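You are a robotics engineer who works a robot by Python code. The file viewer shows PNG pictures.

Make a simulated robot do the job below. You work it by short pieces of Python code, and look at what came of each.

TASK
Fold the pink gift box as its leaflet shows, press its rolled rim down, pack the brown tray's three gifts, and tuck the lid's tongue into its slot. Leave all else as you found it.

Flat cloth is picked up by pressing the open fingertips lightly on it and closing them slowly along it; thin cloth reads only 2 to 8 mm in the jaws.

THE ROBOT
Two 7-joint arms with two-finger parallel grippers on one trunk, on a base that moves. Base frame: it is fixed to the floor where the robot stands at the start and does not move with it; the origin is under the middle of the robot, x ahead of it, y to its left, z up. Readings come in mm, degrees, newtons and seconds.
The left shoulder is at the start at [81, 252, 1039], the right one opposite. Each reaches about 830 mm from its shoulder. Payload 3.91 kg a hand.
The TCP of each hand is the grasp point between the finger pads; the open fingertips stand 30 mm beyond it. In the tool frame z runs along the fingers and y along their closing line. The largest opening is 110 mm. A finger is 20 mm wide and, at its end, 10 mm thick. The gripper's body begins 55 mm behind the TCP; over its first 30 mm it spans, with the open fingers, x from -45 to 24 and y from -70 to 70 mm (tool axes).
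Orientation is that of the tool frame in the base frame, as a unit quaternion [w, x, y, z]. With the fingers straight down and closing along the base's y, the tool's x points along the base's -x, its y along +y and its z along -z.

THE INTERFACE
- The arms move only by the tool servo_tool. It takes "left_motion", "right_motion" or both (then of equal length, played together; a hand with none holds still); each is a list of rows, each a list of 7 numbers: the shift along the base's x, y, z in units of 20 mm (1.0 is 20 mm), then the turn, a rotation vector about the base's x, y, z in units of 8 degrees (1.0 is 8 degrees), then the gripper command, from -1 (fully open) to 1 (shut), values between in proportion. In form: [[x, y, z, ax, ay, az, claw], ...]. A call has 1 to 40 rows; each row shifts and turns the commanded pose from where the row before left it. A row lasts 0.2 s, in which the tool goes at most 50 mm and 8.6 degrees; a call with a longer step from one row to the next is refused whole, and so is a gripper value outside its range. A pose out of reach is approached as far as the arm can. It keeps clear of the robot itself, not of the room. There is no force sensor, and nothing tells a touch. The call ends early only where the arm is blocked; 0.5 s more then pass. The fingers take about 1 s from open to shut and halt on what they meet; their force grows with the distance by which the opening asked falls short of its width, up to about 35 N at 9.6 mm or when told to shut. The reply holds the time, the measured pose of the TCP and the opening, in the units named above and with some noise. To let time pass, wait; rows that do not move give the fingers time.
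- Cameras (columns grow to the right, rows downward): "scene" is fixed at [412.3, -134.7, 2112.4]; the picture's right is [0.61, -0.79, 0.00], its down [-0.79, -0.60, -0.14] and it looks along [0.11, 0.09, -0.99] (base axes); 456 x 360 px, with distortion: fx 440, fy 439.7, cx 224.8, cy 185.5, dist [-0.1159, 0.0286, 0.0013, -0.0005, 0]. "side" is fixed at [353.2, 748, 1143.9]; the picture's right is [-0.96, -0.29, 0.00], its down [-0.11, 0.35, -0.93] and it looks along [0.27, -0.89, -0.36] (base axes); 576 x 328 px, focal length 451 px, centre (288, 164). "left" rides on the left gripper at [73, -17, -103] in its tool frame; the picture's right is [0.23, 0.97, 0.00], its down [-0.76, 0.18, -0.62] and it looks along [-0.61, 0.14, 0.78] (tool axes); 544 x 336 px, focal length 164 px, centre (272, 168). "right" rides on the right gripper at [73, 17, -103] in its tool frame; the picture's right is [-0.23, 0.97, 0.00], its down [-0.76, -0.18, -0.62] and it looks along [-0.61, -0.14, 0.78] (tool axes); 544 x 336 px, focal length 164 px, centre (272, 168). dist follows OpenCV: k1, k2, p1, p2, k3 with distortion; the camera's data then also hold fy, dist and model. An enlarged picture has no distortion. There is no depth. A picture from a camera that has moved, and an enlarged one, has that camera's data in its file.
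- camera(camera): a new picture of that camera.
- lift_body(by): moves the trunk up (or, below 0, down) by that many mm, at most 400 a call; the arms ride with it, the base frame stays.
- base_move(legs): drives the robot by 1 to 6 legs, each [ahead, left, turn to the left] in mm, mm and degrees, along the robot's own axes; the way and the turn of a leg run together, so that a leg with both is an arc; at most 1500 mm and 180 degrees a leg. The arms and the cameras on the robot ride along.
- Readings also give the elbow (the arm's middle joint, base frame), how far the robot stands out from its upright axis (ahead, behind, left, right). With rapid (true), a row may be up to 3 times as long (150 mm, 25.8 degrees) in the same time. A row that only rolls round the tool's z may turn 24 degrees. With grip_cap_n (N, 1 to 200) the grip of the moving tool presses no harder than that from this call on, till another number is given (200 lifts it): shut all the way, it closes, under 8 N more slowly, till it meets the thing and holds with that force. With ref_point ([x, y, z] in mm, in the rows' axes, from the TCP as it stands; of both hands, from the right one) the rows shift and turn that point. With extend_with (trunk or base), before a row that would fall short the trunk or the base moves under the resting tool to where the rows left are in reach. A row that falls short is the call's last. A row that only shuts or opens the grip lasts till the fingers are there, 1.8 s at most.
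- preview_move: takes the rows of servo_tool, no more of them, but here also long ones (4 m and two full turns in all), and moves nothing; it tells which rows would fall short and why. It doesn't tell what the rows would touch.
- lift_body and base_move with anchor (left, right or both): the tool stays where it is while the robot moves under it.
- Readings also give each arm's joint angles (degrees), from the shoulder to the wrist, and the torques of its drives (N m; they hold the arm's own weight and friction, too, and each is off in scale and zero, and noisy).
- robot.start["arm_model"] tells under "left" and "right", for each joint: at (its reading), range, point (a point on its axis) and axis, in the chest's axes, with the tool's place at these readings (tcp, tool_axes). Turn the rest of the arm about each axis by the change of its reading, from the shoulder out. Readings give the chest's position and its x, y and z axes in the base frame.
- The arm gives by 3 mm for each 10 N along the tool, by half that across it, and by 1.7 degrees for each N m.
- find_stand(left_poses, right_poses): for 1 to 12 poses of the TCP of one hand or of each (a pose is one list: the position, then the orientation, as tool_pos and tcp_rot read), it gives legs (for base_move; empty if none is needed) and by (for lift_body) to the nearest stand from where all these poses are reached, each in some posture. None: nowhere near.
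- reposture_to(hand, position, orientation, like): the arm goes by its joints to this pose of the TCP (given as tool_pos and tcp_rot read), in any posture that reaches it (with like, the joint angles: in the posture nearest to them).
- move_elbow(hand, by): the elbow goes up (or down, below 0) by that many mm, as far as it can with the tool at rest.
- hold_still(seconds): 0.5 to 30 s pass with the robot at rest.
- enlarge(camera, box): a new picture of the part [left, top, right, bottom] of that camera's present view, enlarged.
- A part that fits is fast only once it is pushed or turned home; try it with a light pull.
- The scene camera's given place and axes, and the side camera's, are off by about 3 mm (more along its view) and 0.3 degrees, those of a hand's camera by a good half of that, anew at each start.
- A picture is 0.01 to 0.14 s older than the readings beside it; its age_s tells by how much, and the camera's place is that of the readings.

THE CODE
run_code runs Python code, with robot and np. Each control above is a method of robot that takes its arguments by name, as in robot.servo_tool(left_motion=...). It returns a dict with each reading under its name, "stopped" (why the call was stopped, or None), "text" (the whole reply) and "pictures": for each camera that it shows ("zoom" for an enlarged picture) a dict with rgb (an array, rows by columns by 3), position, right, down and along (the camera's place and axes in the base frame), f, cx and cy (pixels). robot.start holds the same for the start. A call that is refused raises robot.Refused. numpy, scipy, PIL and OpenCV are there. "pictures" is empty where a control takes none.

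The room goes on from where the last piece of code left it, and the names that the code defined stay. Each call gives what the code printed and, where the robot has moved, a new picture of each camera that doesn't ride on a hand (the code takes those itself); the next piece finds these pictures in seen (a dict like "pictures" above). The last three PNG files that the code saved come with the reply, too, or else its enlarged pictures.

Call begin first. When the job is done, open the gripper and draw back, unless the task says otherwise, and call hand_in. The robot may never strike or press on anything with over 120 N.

Request:
begin()

```text
The code runs in /workdir/runs/start0.
clock: 0.0
left_tool_pos: [425.7, 77.4, 1021.6]
left_tcp_rot: [0.0, 0.0, 1.0, -0.001]
left_opening: 110.0
left_joint angles: [127.8, 22.1, -63.4, 108.5, -76.4, 115.2, -89.7]
left_joint torques: [18.0, 0.18, 7.91, -0.95, -0.09, 0.08, 0.05]
left_elbow: [396.0, 354.2, 1074.0]
right_tool_pos: [385.5, -351.7, 955.4]
right_tcp_rot: [0.001, 0.0, 1.0, -0.001]
right_opening: 110.0
right_joint angles: [100.5, 71.5, -41.6, 127.5, 100.6, -115.2, 55.2]
right_joint torques: [7.39, 6.05, 3.31, -0.73, 0.05, 0.01, 0.0]
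right_elbow: [204.0, -561.9, 1012.8]
trunk travel left (down, up): [-300.0, 214.0]
robot x, y, heading: [1.0, 0.2, -0.1]
stands out: [484.0, 316.0, 422.0, 638.0]
chest position: [64.1, 0.1, 1050.1]
chest axes: [[0.8328, 0.0, -0.5536], [0.0, 1.0, 0.0], [0.5536, 0.0, 0.8328]]
at 0 s; pictures: scene, side
```

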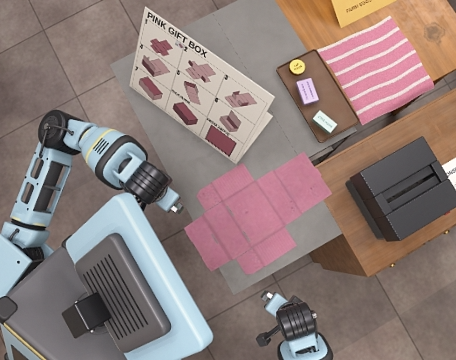

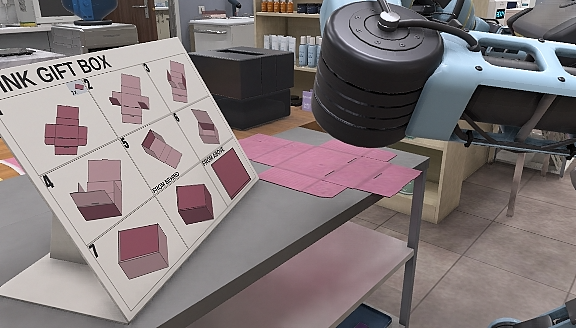

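```python
from PIL import Image
import cv2
def save(p,name):
    Image.fromarray(p['rgb'] if isinstance(p,dict) else p).save(name)
r=robot.enlarge(camera='side',box=[0,50,270,328]); save(r['pictures']['zoom'],'a.png'); print(r['pictures']['zoom']['rgb'].shape)
r=robot.enlarge(camera='scene',box=[120,0,290,170]); save(r['pictures']['zoom'],'b.png')
r=robot.enlarge(camera='scene',box=[175,140,345,290]); save(r['pictures']['zoom'],'c.png')
print(r['text'])
print({k:v for k,v in r['pictures']['zoom'].items() if k!='rgb'})
print(robot.start.keys())
print(robot.start['arm_model'])
```

```text
(328, 576, 3)
2.36 times; it has an f, cx and cy of its own
{'position': array([ 412.3, -134.7, 2112.4]), 'right': array([ 0.6077, -0.7941,  0.    ]), 'down': array([-0.7859, -0.6014, -0.1441]), 'along': array([ 0.1144,  0.0876, -0.9896]), 'f': 1040.2, 'cx': 142.9, 'cy': 108.8, 'age_s': 0.095}
dict_keys(['stopped', 'text', 'clock', 'left_tool_pos', 'left_tcp_rot', 'left_opening', 'left_joint angles', 'left_joint torques', 'left_elbow', 'right_tool_pos', 'right_tcp_rot', 'right_opening', 'right_joint angles', 'right_joint torques', 'right_elbow', 'trunk travel left (down, up)', 'robot x, y, heading', 'stands out', 'chest position', 'chest axes', 'pictures', 'arm_model'])
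{'left': {'at': [127.78, 22.12, -63.41, 108.47, -76.41, 115.16, -89.68], 'range': [[-66.0, 170.0], [-23.0, 147.0], [-147.0, 147.0], [2.0, 144.0], [-164.0, 164.0], [-115.0, 115.0], [-172.0, 172.0]], 'point': [[20.0, 182.0, 0.0], [20.0, 252.0, 0.0], [93.1, 289.6, 56.7], [263.4, 352.5, 205.7], [260.6, 266.4, 261.7], [210.6, 77.3, 335.1], [241.1, 77.3, 289.3]], 'axis': [[0.0, -1.0, 0.0], [-0.6127, 0.0, 0.7903], [-0.7321, -0.3766, -0.5676], [0.6811, -0.4146, -0.6035], [0.2395, 0.9051, -0.3514], [0.8326, -0.0053, 0.5539], [-0.5539, 0.0001, 0.8326]], 'slides': [False, False, False, False, False, False, False], 'tcp': [315.8, 77.3, 176.9], 'tool_axes': [[-0.8326, -0.0004, -0.5539], [-0.0003, 1.0, -0.0003], [0.5539, -0.0001, -0.8326]]}, 'right': {'at': [100.51, 71.51, -41.59, 127.5, 100.63, -115.16, 55.23], 'range': [[-66.0, 170.0], [-23.0, 147.0], [-147.0, 147.0], [2.0, 144.0], [-164.0, 164.0], [-115.0, 115.0], [-172.0, 172.0]], 'point': [[20.0, -182.0, 0.0], [20.0, -252.0, 0.0], [51.1, -346.7, 5.8], [138.3, -561.3, 44.8], [173.5, -506.9, 124.5], [213.8, -351.4, 258.1], [244.3, -351.4, 212.3]], 'axis': [[0.0, -1.0, 0.0], [0.1824, 0.0, -0.9832], [0.3119, -0.9484, 0.0578], [-0.8185, -0.2373, 0.5232], [0.193, 0.7443, 0.6393], [0.6828, -0.5698, 0.4573], [0.5557, -0.0013, -0.8314]], 'slides': [False, False, False, False, False, False, False], 'tcp': [319.4, -351.6, 100.1], 'tool_axes': [[-0.8314, -0.0006, -0.5557], [0.0002, 1.0, -0.0014], [0.5557, -0.0013, -0.8314]]}}
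at 0 s; pictures: a.png, b.png, c.png
```

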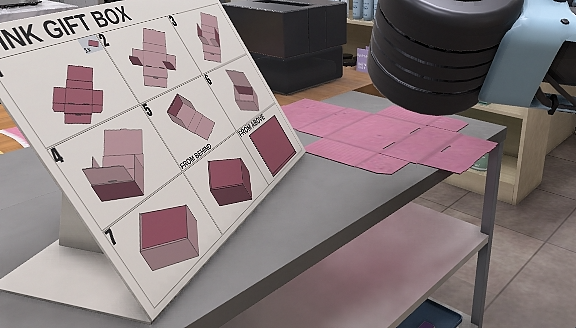

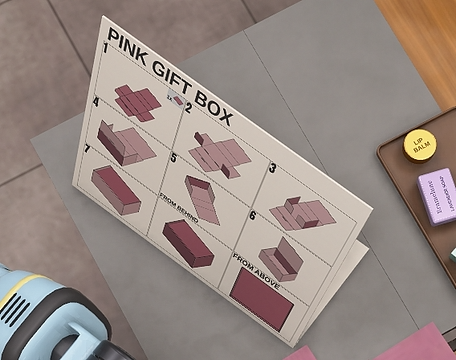

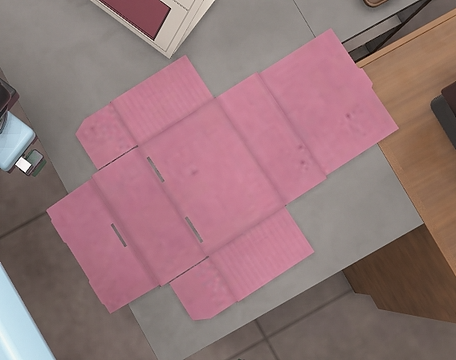

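```python
def zoom(cam,box,name=None,scale=2):
    r=robot.enlarge(camera=cam,box=[int(b) for b in box]); p=r['pictures']['zoom']
    if name:
        im=Image.fromarray(p['rgb']); im=im.resize((im.width*scale,im.height*scale),Image.BICUBIC); im.save(name)
    return p
zoom('side',[30,90,130,160],'a.png');zoom('side',[100,55,200,125],'b.png');zoom('side',[50,155,150,225],'c.png')
```

```text
at 0 s; pictures: a.png, b.png, c.png
```

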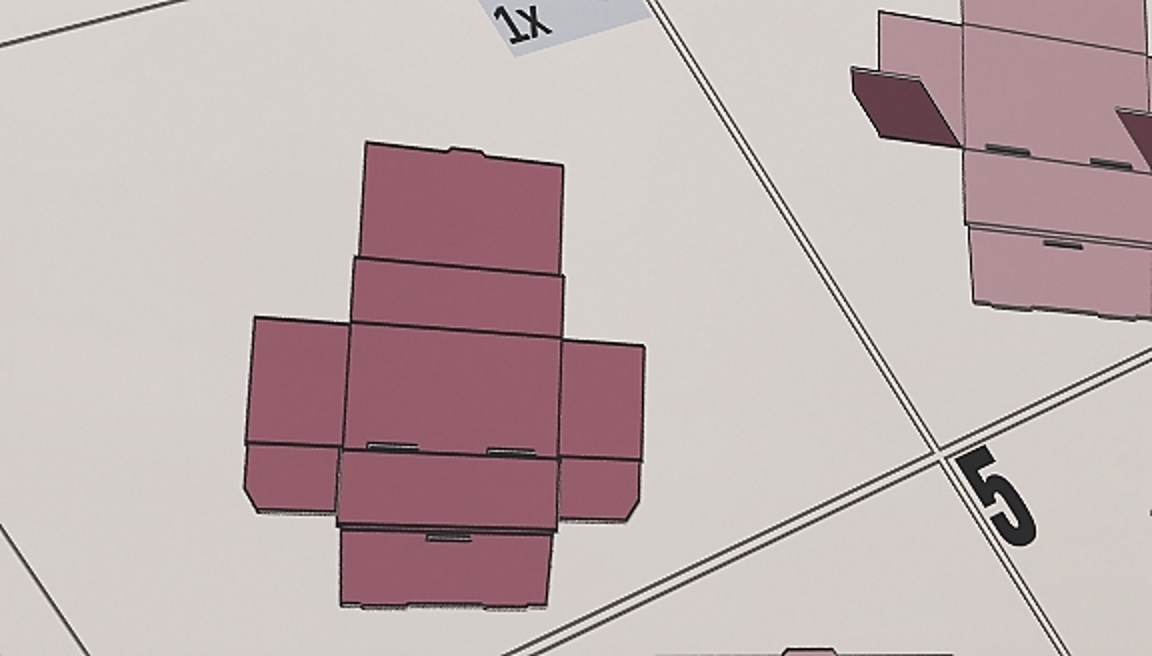

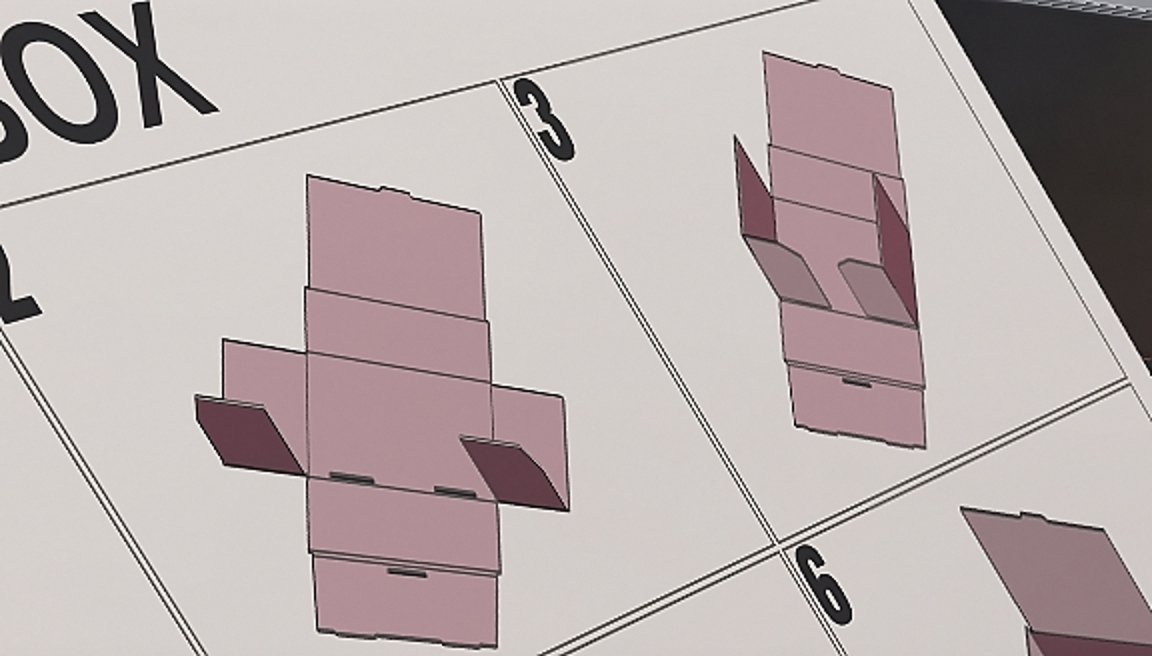

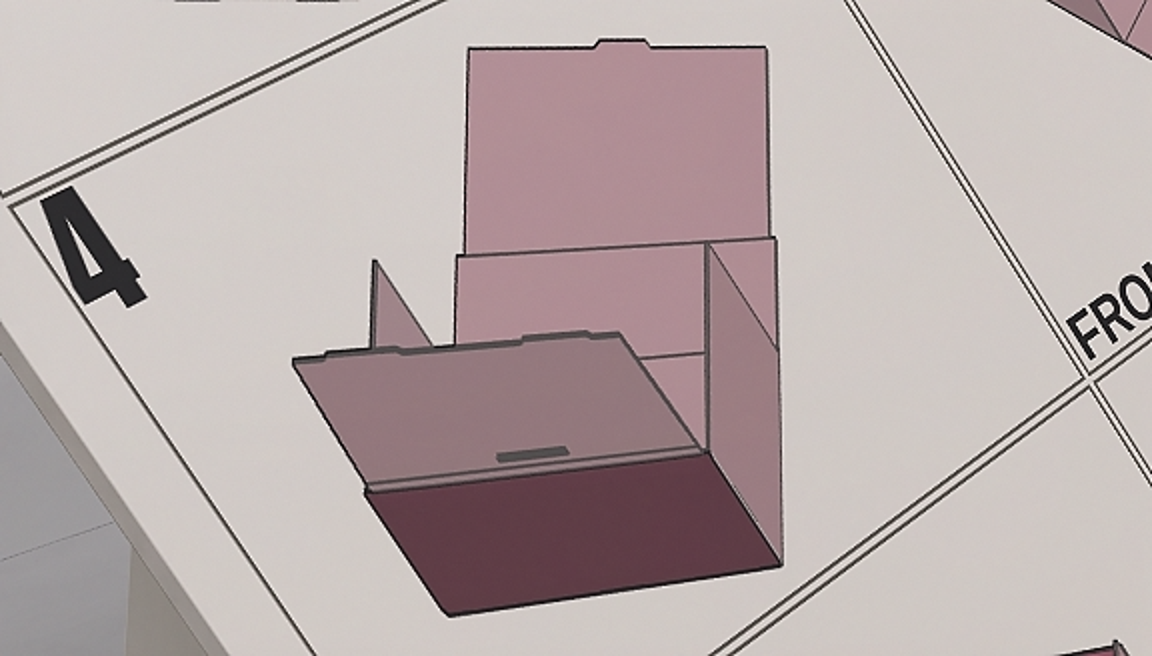

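```python
zoom('side',[130,105,230,175],'a.png');zoom('side',[160,145,270,225],'b.png');zoom('side',[90,215,200,285],'c.png')
```

```text
at 0 s; pictures: a.png, b.png, c.png
```

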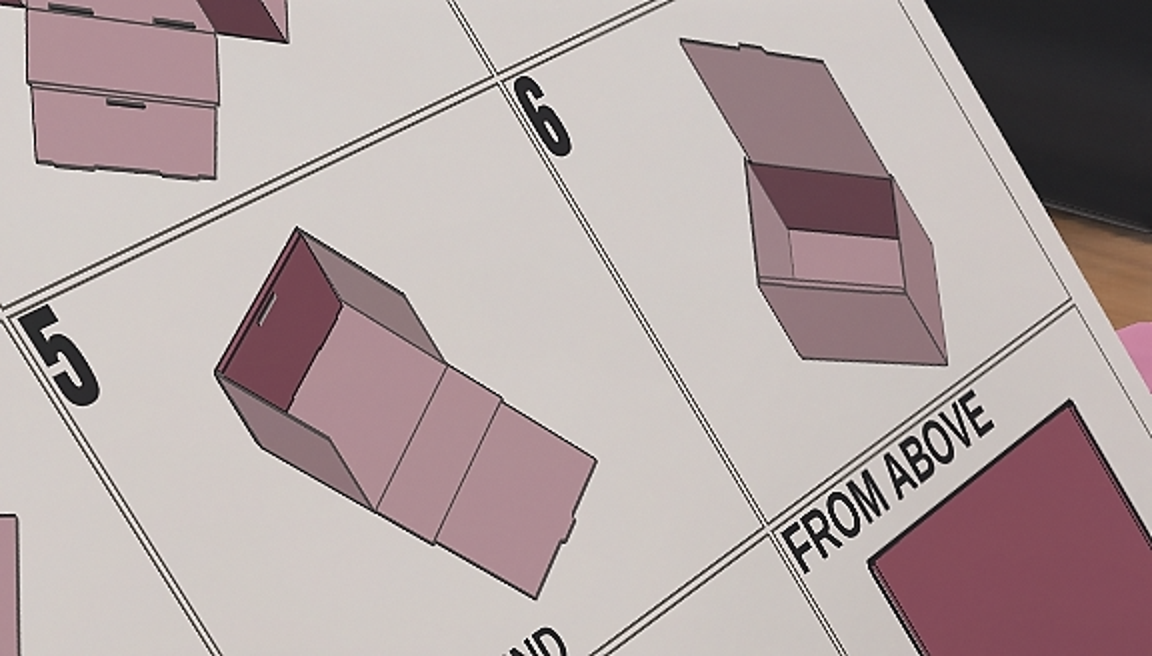

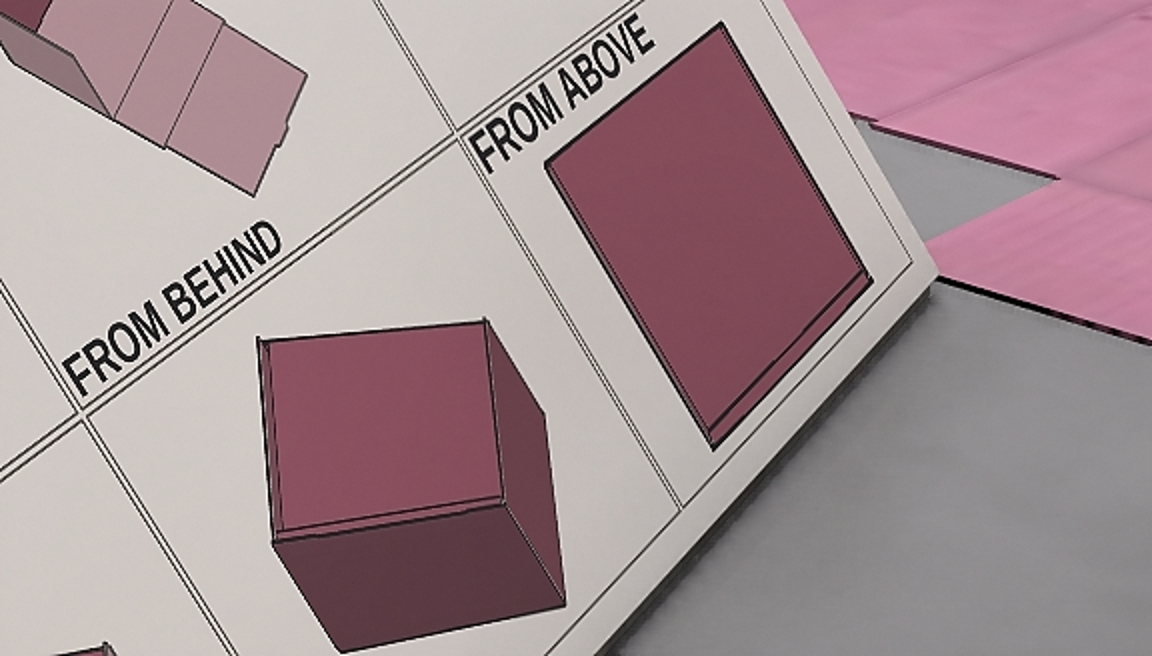

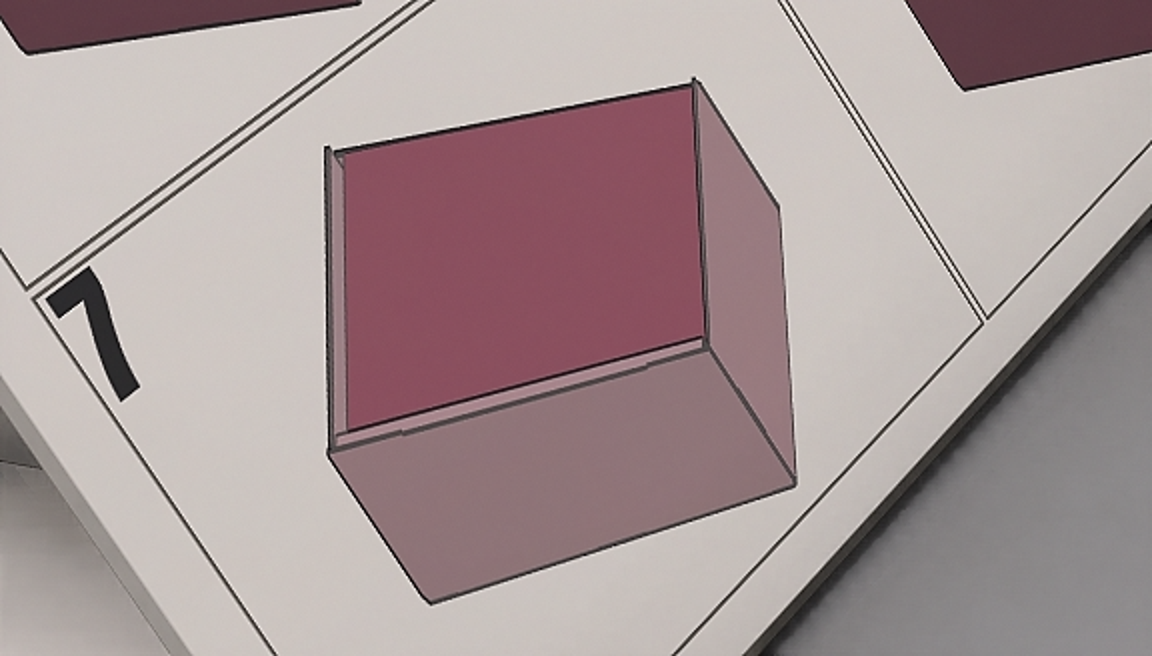

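```python
Z={}
Z['s1']=zoom('scene',[178,175,268,246],'a.png')
Z['s2']=zoom('scene',[245,145,335,216],'b.png')
Z['d1']=zoom('side',[230,120,430,225],'c.png')
for k in Z: print({kk:v for kk,v in Z[k].items() if kk!='rgb'})
```

```text
{'position': array([ 412.3, -134.7, 2112.4]), 'right': array([ 0.6077, -0.7941,  0.    ]), 'down': array([-0.7859, -0.6014, -0.1441]), 'along': array([ 0.1144,  0.0876, -0.9896]), 'f': 2221.6, 'cx': 237.0, 'cy': 53.2, 'age_s': 0.095}
{'position': array([ 412.3, -134.7, 2112.4]), 'right': array([ 0.6077, -0.7941,  0.    ]), 'down': array([-0.7859, -0.6014, -0.1441]), 'along': array([ 0.1144,  0.0876, -0.9896]), 'f': 2204.5, 'cx': -101.4, 'cy': 205.3, 'age_s': 0.095}
{'position': array([ 353.2,  748. , 1143.9]), 'right': array([-0.9564, -0.2921,  0.    ]), 'down': array([-0.1057,  0.346 , -0.9323]), 'along': array([ 0.2723, -0.8916, -0.3618]), 'f': 1297.7, 'cx': 167.0, 'cy': 139.5, 'age_s': 0.056}
at 0 s; pictures: a.png, b.png, c.png
```

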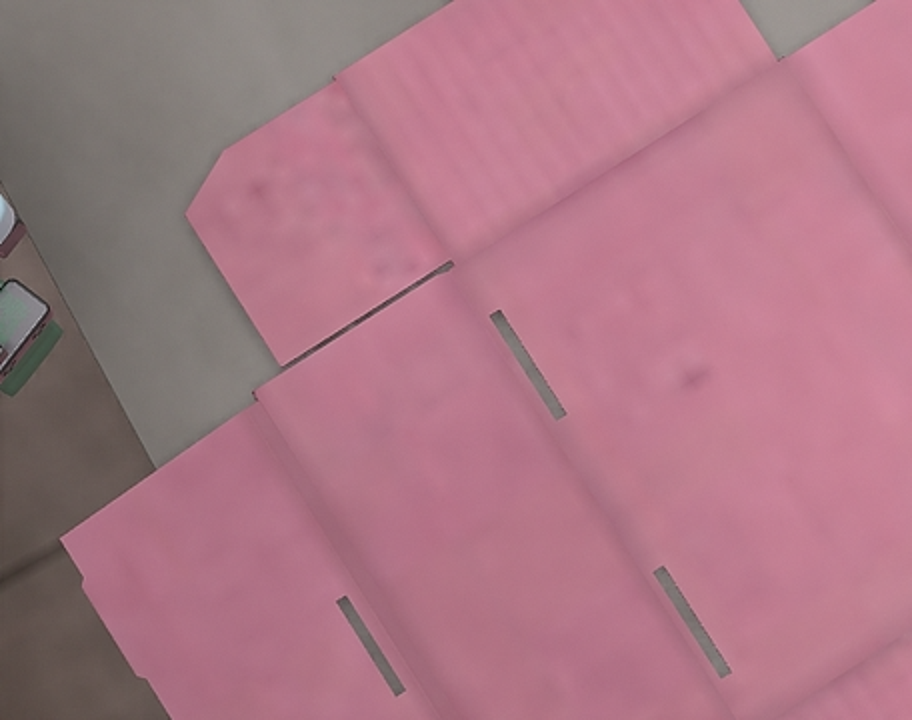

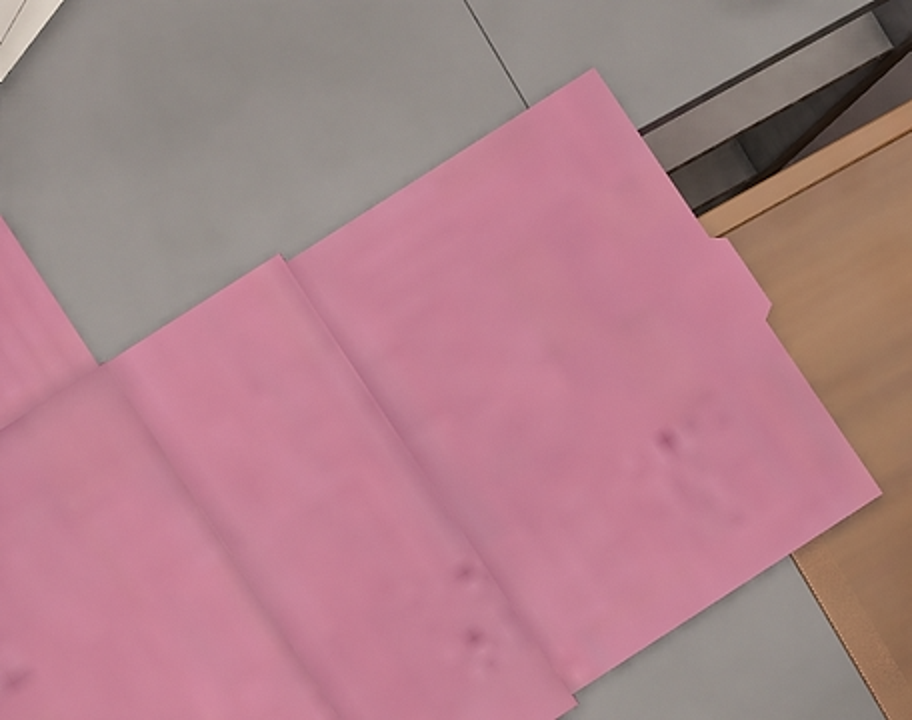

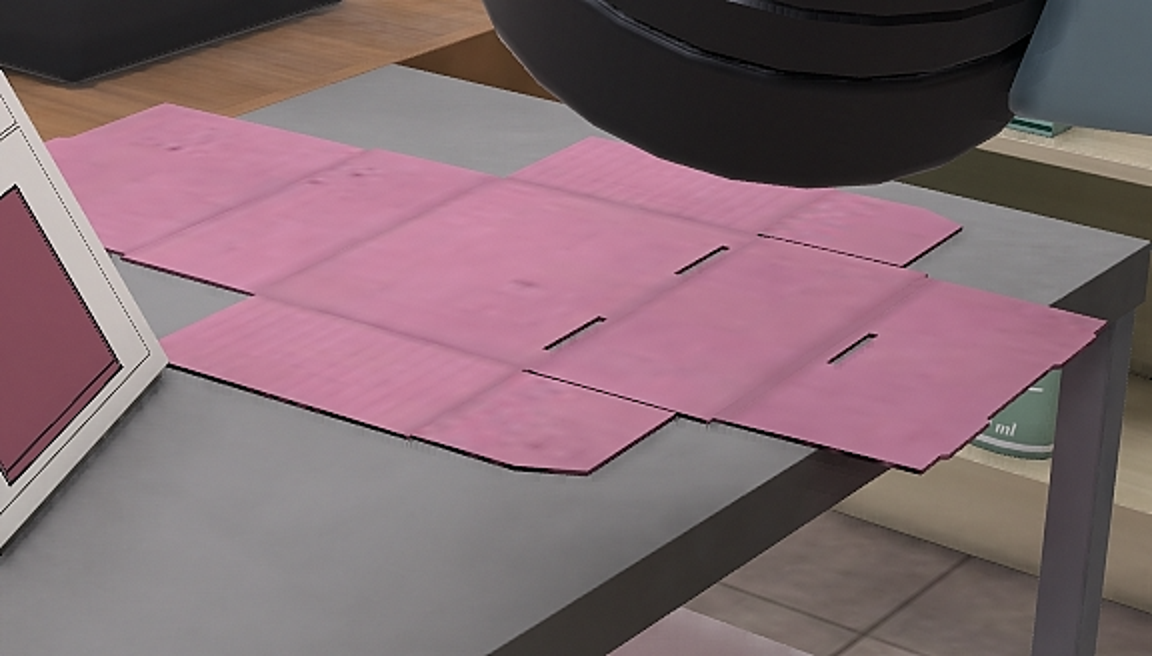

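```python
np.set_printoptions(precision=1,suppress=True,linewidth=150)
def ray(p,u,v,s=2):
    # u,v in the saved picture, scaled by s
    u=(u+0.5)/s-0.5; v=(v+0.5)/s-0.5
    d=np.array(p['along'])+np.array(p['right'])*(u-p['cx'])/p['f']+np.array(p['down'])*(v-p['cy'])/p['f']
    return np.array(p['position'],float),d/np.linalg.norm(d)
def tri(*rays):
    A=np.zeros((3,3));b=np.zeros(3)
    for o,d in rays:
        M=np.eye(3)-np.outer(d,d);A+=M;b+=M@o
    x=np.linalg.solve(A,b)
    return x,[round(float(np.linalg.norm(np.cross(x-o,d))),1) for o,d in rays]
def onz(p,u,v,z,s=2):
    o,d=ray(p,u,v,s); return o+d*(z-o[2])/d[2]
def proj(p,X,s=1):
    X=np.asarray(X,float)-np.array(p['position']); z=X@np.array(p['along'])
    u=p['cx']+p['f']*(X@np.array(p['right']))/z; v=p['cy']+p['f']*(X@np.array(p['down']))/z
    return np.stack([(u+.5)*s-.5,(v+.5)*s-.5],-1)
for a,b in [((187,215),(587,471)),((224,150),(515,466)),((335,78),(411,436)),((452,263),(525,370)),((60,540),(921,468)),((779,60),(253,294)),((495,313),(545,349)),((727,675),(727,247))]:
    print(tri(ray(Z['s1'],*a),ray(Z['d1'],*b)))
for a,b in [((882,492),(165,103)),((280,255),(122,258))]:
    print(tri(ray(Z['s2'],*a),ray(Z['d1'],*b)))
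```

```text
(array([488.5,  30.2, 798.4]), [2.2, 2.2])
(array([510.6,  33.5, 798.5]), [2.2, 2.2])
(array([547.8,  20.5, 798. ]), [2.0, 2.0])
(array([524.9, -41.2, 798.5]), [2.1, 2.1])
(array([389.8,   0.2, 799.6]), [2.3, 2.3])
(array([634.1, -81.3, 798. ]), [3.2, 3.2])
(array([521.5, -60.3, 798.8]), [2.8, 2.8])
(array([ 477.9, -179.3,  798.6]), [2.5, 2.5])
(array([ 746.2, -291.1,  797.5]), [3.4, 3.4])
(array([ 694.1, -104.4,  797. ]), [3.0, 3.0])
at 0 s; pictures: none, as the robot has not moved
```

```python
def ortho(p,z,x0,x1,y0,y1,res=0.5,grid=50,name=None):
    # up = +x, left = +y
    xs=np.arange(x1,x0,-res); ys=np.arange(y1,y0,-res)
    X,Y=np.meshgrid(xs,ys,indexing='ij')
    uv=proj(p,np.stack([X,Y,np.full_like(X,z)],-1)).astype(np.float32)
    im=cv2.remap(p['rgb'],uv[...,0],uv[...,1],cv2.INTER_CUBIC)
    if grid:
        ov=im.copy()
        for x in np.arange(np.ceil(x0/grid)*grid,x1,grid):
            r=int(round((x1-x)/res)); cv2.line(ov,(0,r),(im.shape[1],r),(0,255,255),1)
        for y in np.arange(np.ceil(y0/grid)*grid,y1,grid):
            c=int(round((y1-y)/res)); cv2.line(ov,(c,0),(c,im.shape[0]),(0,255,255),1)
        im=cv2.addWeighted(im,0.7,ov,0.3,0)
        for x in np.arange(np.ceil(x0/grid)*grid,x1,grid):
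            cv2.putText(im,str(int(x)),(2,int((x1-x)/res)-2),0,0.4,(255,255,0),1)
        for y in np.arange(np.ceil(y0/grid)*grid,y1,grid):
            cv2.putText(im,str(int(y)),(int((y1-y)/res)+2,12),0,0.4,(255,255,0),1)
    if name: save(im,name)
    return im
Z['all']=zoom('scene',[90,0,456,310])
ortho(Z['all'],798,300,1250,-500,600,res=1,grid=100,name='a.png')
Z['blank']=zoom('scene',[175,140,345,295])
ortho(Z['blank'],798,300,850,-360,100,res=0.5,name='b.png')
zoom('scene',[270,45,370,145],'c.png')
```

```text
at 0 s; pictures: a.png, b.png, c.png
```

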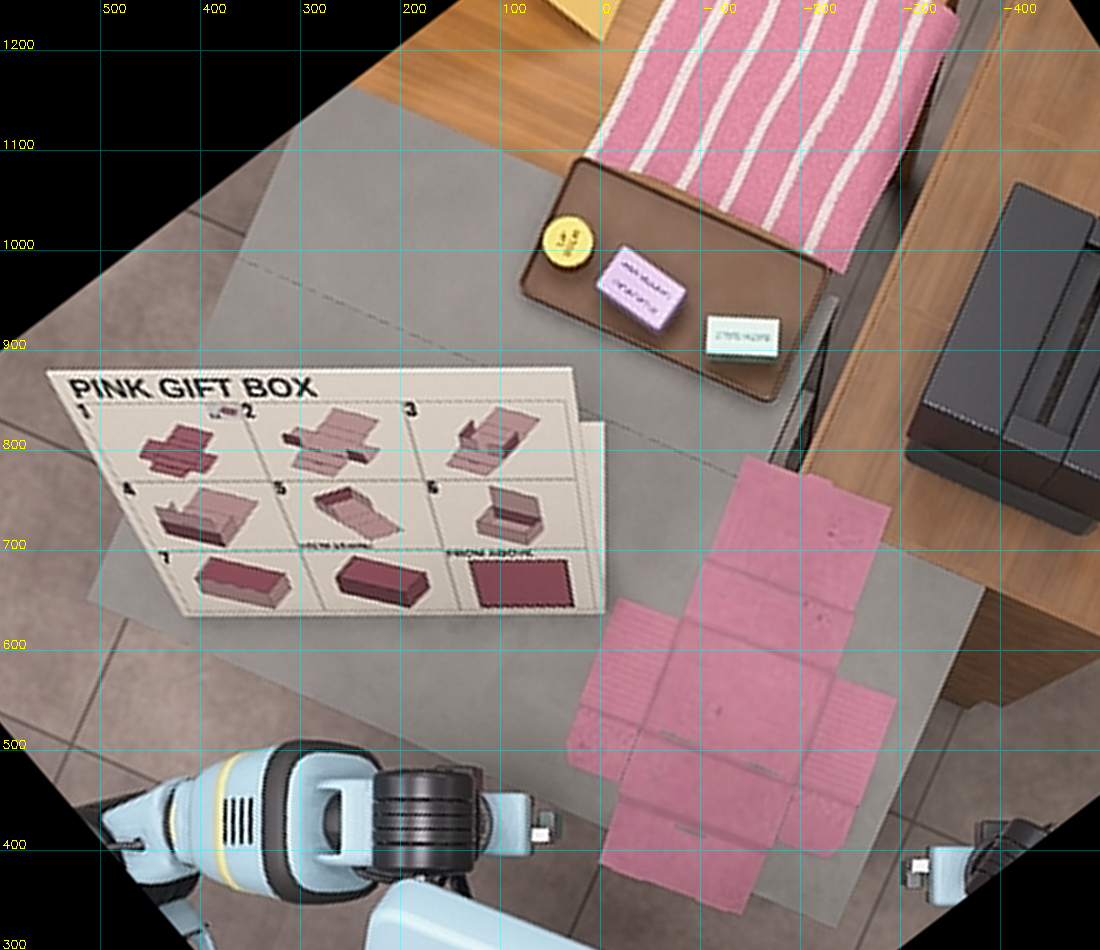

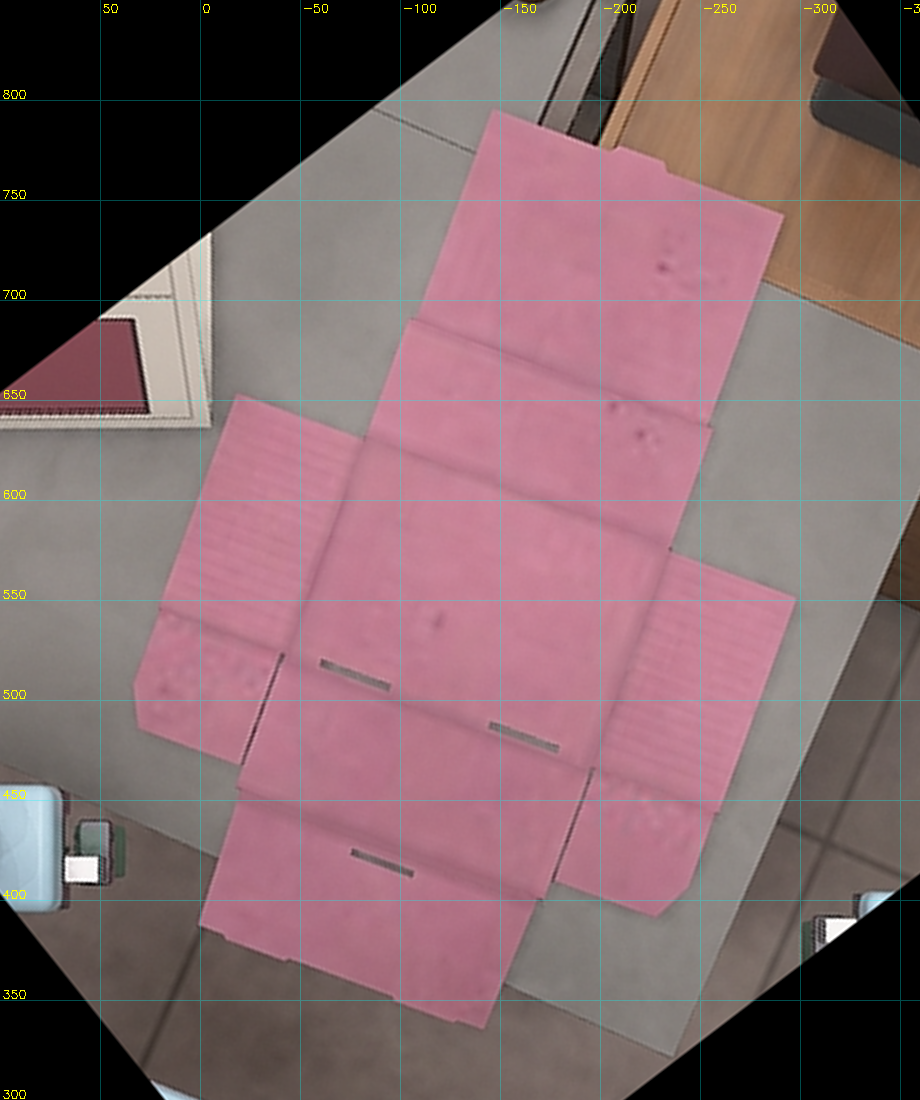

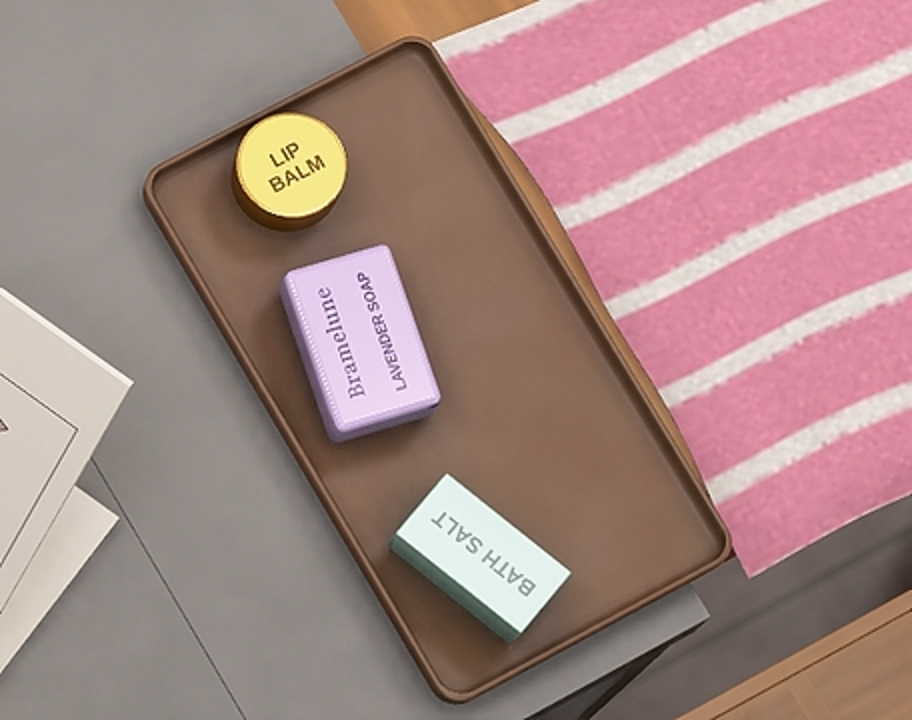

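```python
class Frame:
    def __init__(s,o,deg):
        s.o=np.array(o,float); s.deg=deg; a=np.radians(deg)
        s.R=np.array([[np.cos(a),-np.sin(a),0],[np.sin(a),np.cos(a),0],[0,0,1]])
    def w(s,p): return np.asarray(p,float)@s.R.T+s.o
    def l(s,p): return (np.asarray(p,float)-s.o)@s.R
def orthoF(p,F,z,x0,x1,y0,y1,res=0.5,grid=50,name=None):
    q=dict(p); q['position']=F.l(p['position'])
    for k in('right','down','along'): q[k]=np.array(p[k])@F.R
    return ortho(q,z,x0,x1,y0,y1,res,grid,name)
p=Z['blank']
B=Frame([495,-119,797],-20.3)
Z['f']=zoom('scene',[178,172,305,285]); Z['b']=zoom('scene',[215,145,340,255])
orthoF(Z['f'],B,1.5,-160,130,-170,170,res=0.3,grid=20,name='a.png')
orthoF(Z['b'],B,1.5,60,320,-170,170,res=0.3,grid=20,name='b.png')
for c in ('left','right'):
    r=robot.camera(camera=c); Z[c]=r['pictures'][c]
save(np.vstack([cv2.resize(Z[c]['rgb'],None,fx=1.8,fy=1.8) for c in('left','right')]),'c.png')
```

```text
at 0 s; pictures: a.png, b.png, c.png
```

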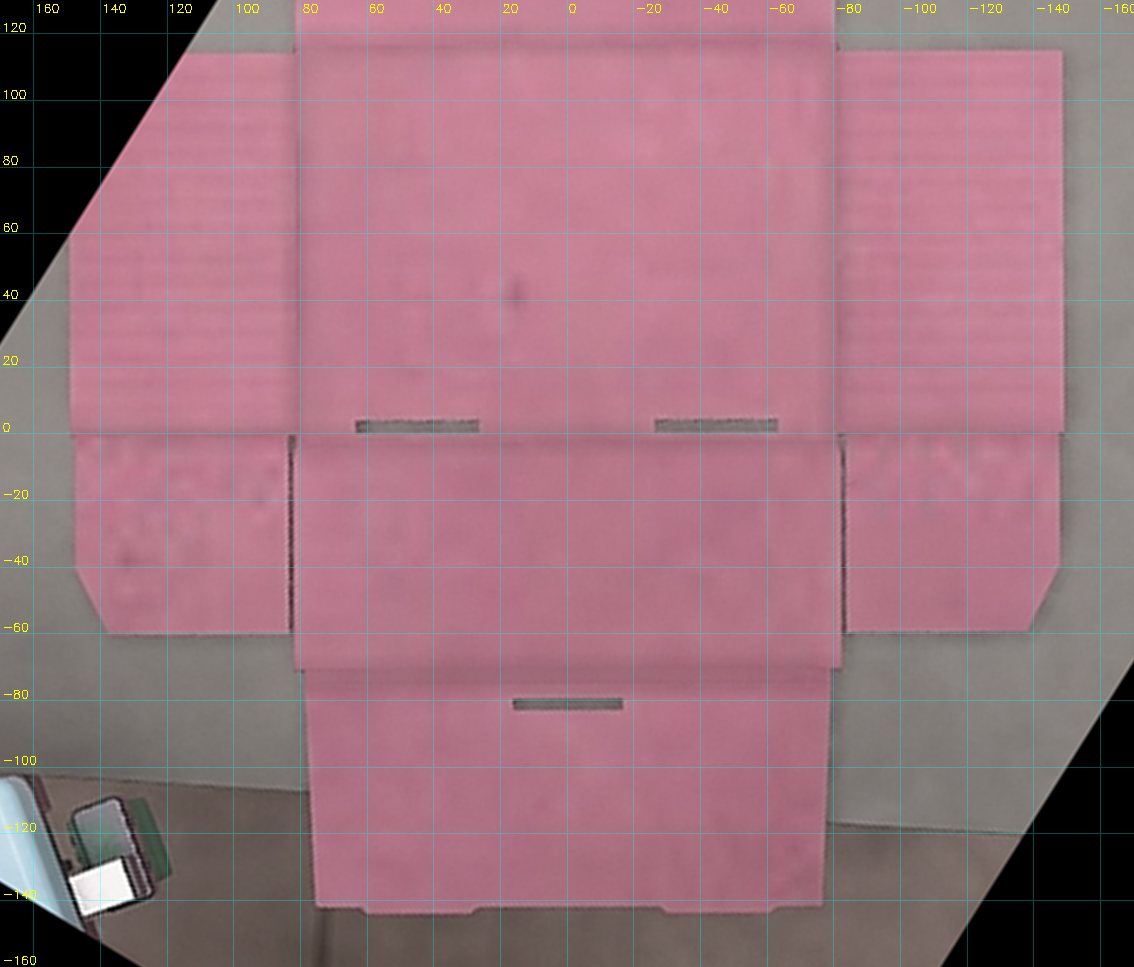

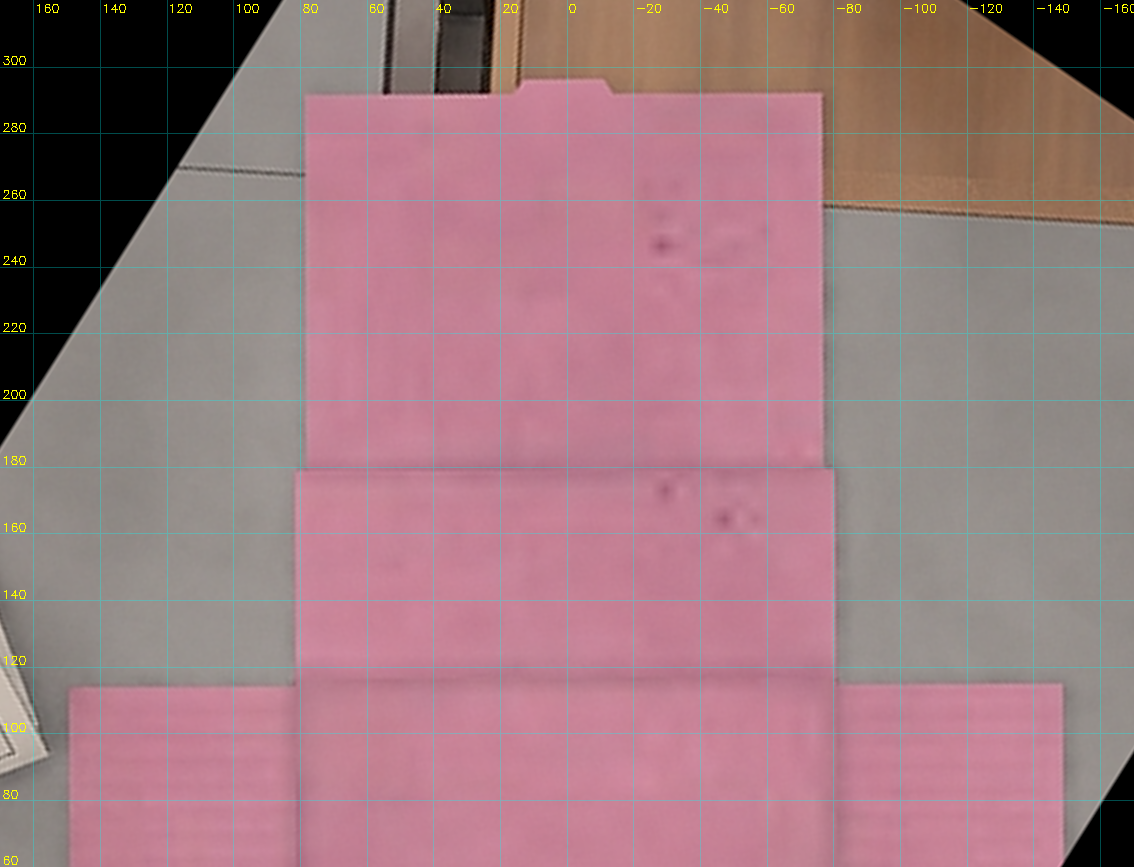

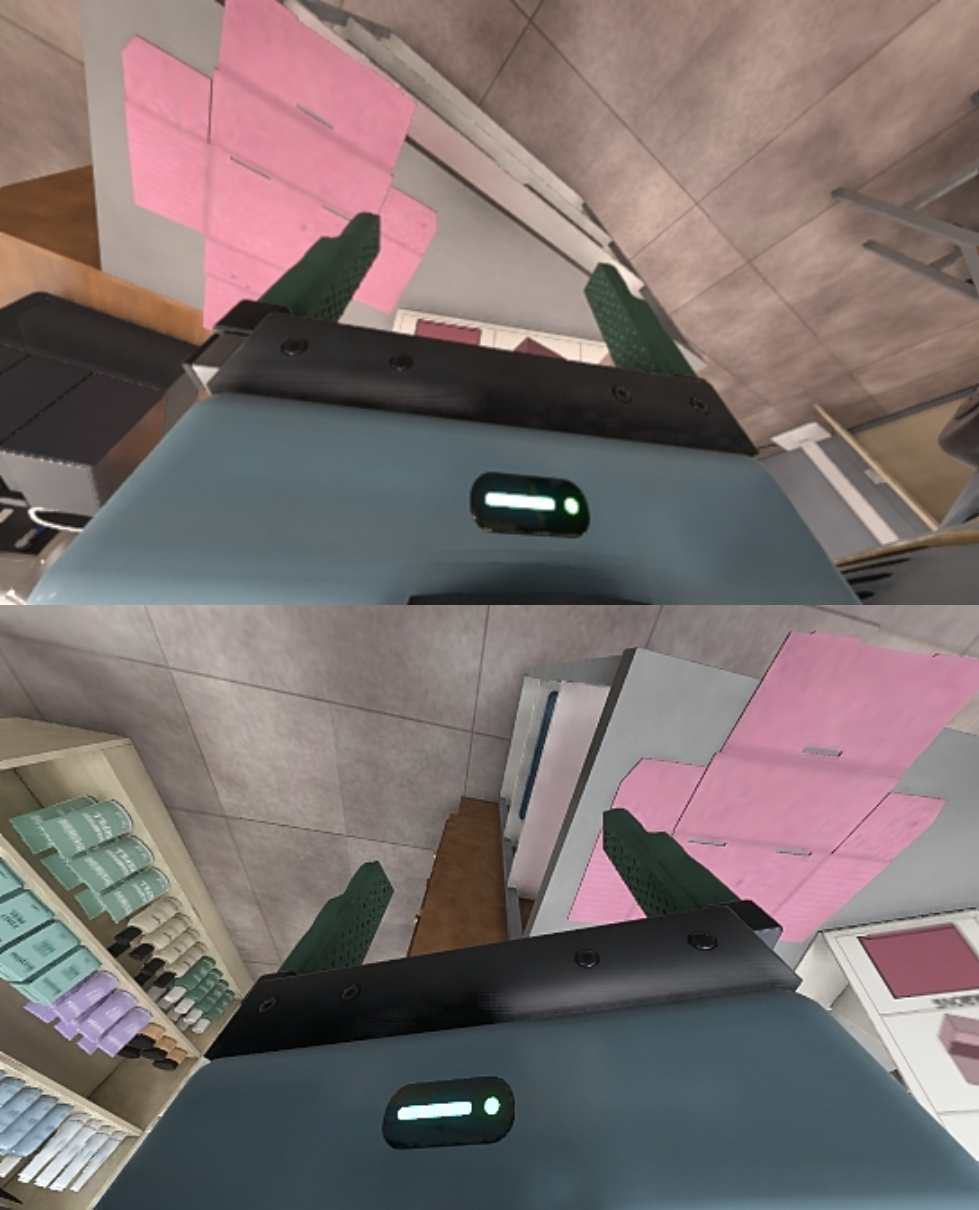

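```python
sd=robot.start['pictures']['side']
print('shelf foot',onz(sd,437,222,0,1), onz(sd,405,214,0,1))
print('table corner', tri(ray(Z['d1'],1150,241), (Z['blank']['position'],(lambda d:d/np.linalg.norm(d))(np.array([321.5,-236.5,798])-Z['blank']['position']))))
Z['lf']=zoom('scene',[120,0,290,170],'a.png')
sc=Z['lf']
print('leaflet top right',tri(ray(sd,178,38,1),ray(sc,375,207,1)))
print('leaflet bottom right',tri(ray(sd,259,178,1),ray(sc,298,344,1)))
print('leaflet bottom left',tri(ray(sd,128,324,1),ray(sc,72,186,1)))
zoom('side',[290,0,576,165],'b.png')
save(cv2.resize(robot.start['pictures']['scene']['rgb'],None,fx=2.5,fy=2.5,interpolation=cv2.INTER_CUBIC),'c.png')
```

```text
shelf foot [  216.5 -1492.4     0. ] [  383.3 -1536.2     0. ]
table corner (array([ 324.1, -236.5,  797.5]), [2.6, 2.6])
leaflet top right (array([ 792.2,   -5.4, 1060.6]), [0.7, 0.7])
leaflet bottom right (array([644.7,  -9.3, 800.7]), [1.1, 1.1])
leaflet bottom left (array([635.9, 415.3, 797.7]), [3.8, 3.8])
at 0 s; pictures: a.png, b.png, c.png
```

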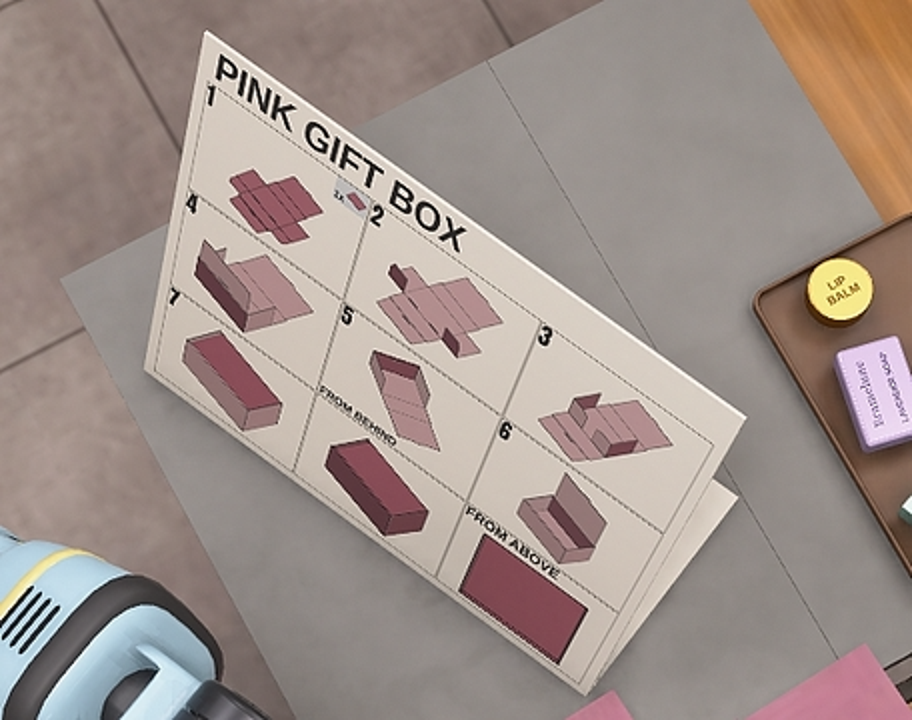

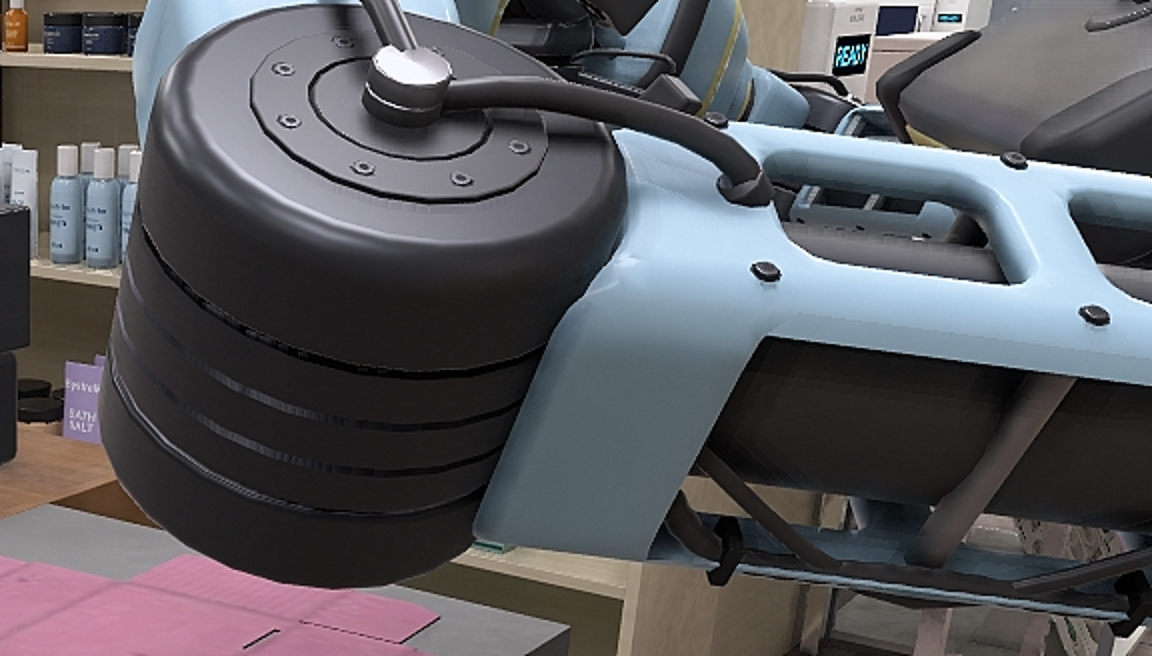

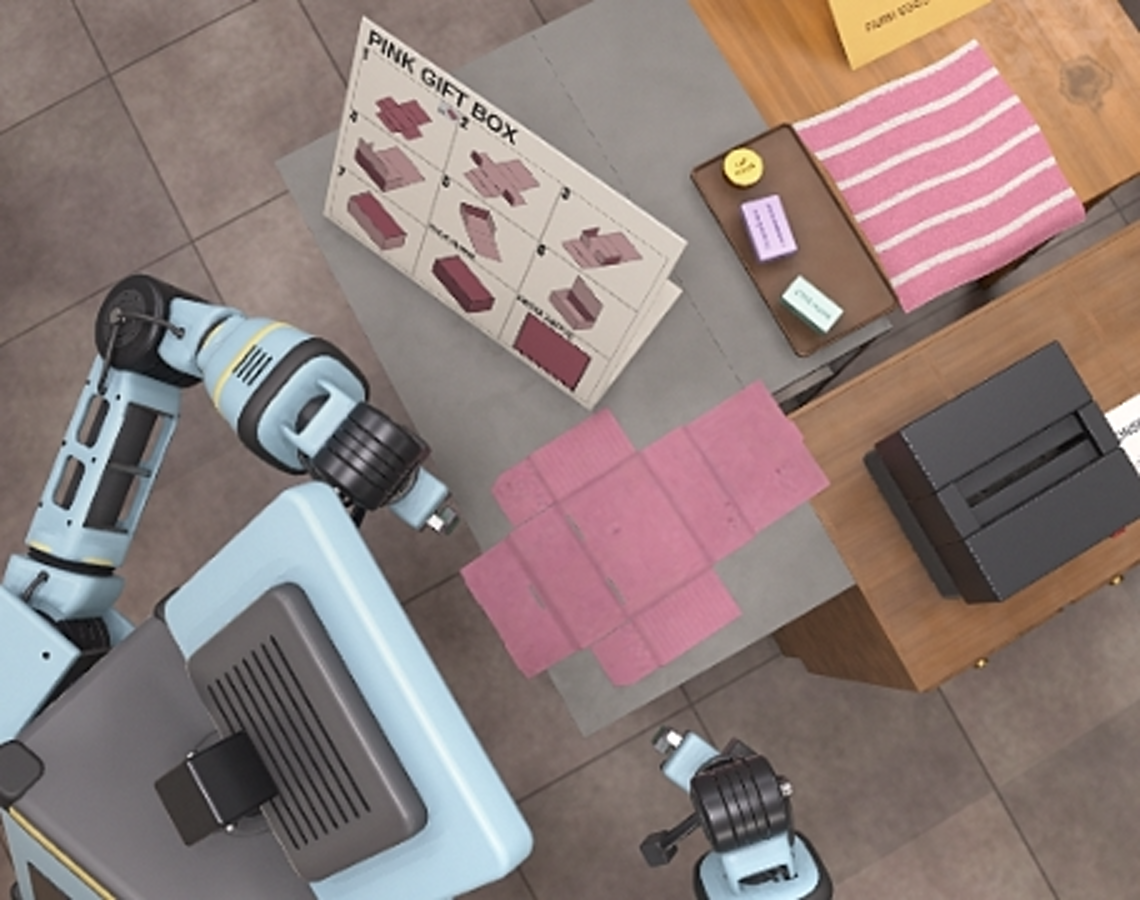

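```python
from scipy.spatial.transform import Rotation as Rot, Slerp
def q2R(q): return Rot.from_quat([q[1],q[2],q[3],q[0]]).as_matrix()
def R2q(R):
    q=Rot.from_matrix(R).as_quat(); return [float(q[3]),float(q[0]),float(q[1]),float(q[2])]
def rv(axis,deg):
    a=np.array(axis,float); return Rot.from_rotvec(a/np.linalg.norm(a)*np.radians(deg)).as_matrix()
def Rzx(z,x):
    z=np.array(z,float);z/=np.linalg.norm(z);x=np.array(x,float);x-=z*(x@z);x/=np.linalg.norm(x)
    return np.stack([x,np.cross(z,x),z],1)
S={'last':robot.start}
def meas(h,r=None):
    r=r or S['last']; return np.array(r[h+'_tool_pos'],float),q2R(r[h+'_tcp_rot'])
CMD={h:meas(h) for h in('left','right')}
GR={'left':-1.0,'right':-1.0}
def gcmd(mm): return float(np.clip(1-2*mm/110,-1,1))
def interp(a,b,step,astep):
    dp=np.linalg.norm(b[0]-a[0]); w=Rot.from_matrix(b[1]@a[1].T).as_rotvec()
    n=max(1,int(np.ceil(max(dp/step,np.degrees(np.linalg.norm(w))/astep)-1e-6)))
    return [(a[0]+(b[0]-a[0])*i/n,Rot.from_rotvec(w*i/n).as_matrix()@a[1]) for i in range(1,n+1)]
def dense(start,wps,step,astep):
    out=[];c=start
    for w in wps:
        w=(np.array(w[0],float),np.array(w[1],float)); out+=interp(c,w,step,astep); c=w
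    return out
def torows(start,poses,g):
    rows=[];c=start
    for p in poses:
        rows.append([float(x) for x in list((p[0]-c[0])/20)+list(np.degrees(Rot.from_matrix(p[1]@c[1].T).as_rotvec())/8)+[g]]);c=p
    return rows
r=robot.servo_tool(right_motion=[[0,0,0,0,0,0,-1]]); print(r['text']); print(r['pictures'].keys())
r=robot.servo_tool(right_motion=[[0,0,0.5,0,0,0,-1]]*2); print(r['right_tool_pos'],r['right_tcp_rot'])
for i in range(3):
    r=robot.servo_tool(right_motion=[[0,0,0,0,0,0,-1]]); print(r['right_tool_pos'],r['right_tcp_rot'],r['clock'])
r=robot.preview_move(left_motion=[[0,0,-5,0,0,0,-1]]); print(r)
```

```text
clock: 0.3
left_tool_pos: [425.7, 77.3, 1021.7]
left_tcp_rot: [0.0, 0.0, 1.0, -0.001]
left_opening: 110.0
left_joint angles: [127.8, 22.1, -63.4, 108.5, -76.4, 115.2, -89.7]
left_joint torques: [18.16, 0.7, 7.94, -0.62, -0.16, 0.16, -0.01]
left_elbow: [396.0, 354.2, 1074.0]
right_tool_pos: [385.5, -351.7, 955.4]
right_tcp_rot: [0.002, 0.0, 1.0, -0.001]
right_opening: 110.0
right_joint angles: [100.5, 71.5, -41.6, 127.5, 100.6, -115.2, 55.2]
right_joint torques: [7.34, 6.3, 3.19, -0.78, 0.06, 0.03, 0.0]
right_elbow: [204.0, -561.9, 1012.8]
right joints allow a turn about the tool's z of: [110.0, -220.0]
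trunk travel left (down, up): [-300.0, 214.0]
robot x, y, heading: [1.0, 0.2, -0.1]
stands out: [484.0, 316.0, 422.0, 638.0]
chest position: [64.1, 0.1, 1050.1]
chest axes: [[0.8328, 0.0, -0.5536], [0.0, 1.0, 0.0], [0.5536, 0.0, 0.8328]]
dict_keys([])
[386.2, -351.2, 977.0] [0.002, 0.0, 1.0, -0.001]
[386.3, -351.1, 976.7] [0.002, 0.0, 1.0, -0.001] 1.6
[386.3, -351.1, 976.7] [0.002, 0.0, 1.0, -0.001] 1.9
[386.3, -351.1, 976.6] [0.001, 0.0, 1.0, -0.001] 2.2
{'stopped': None, 'text': 'every row is in reach', 'every row is in reach': '', 'pictures': {}}
at 2 s; pictures: scene, side
```

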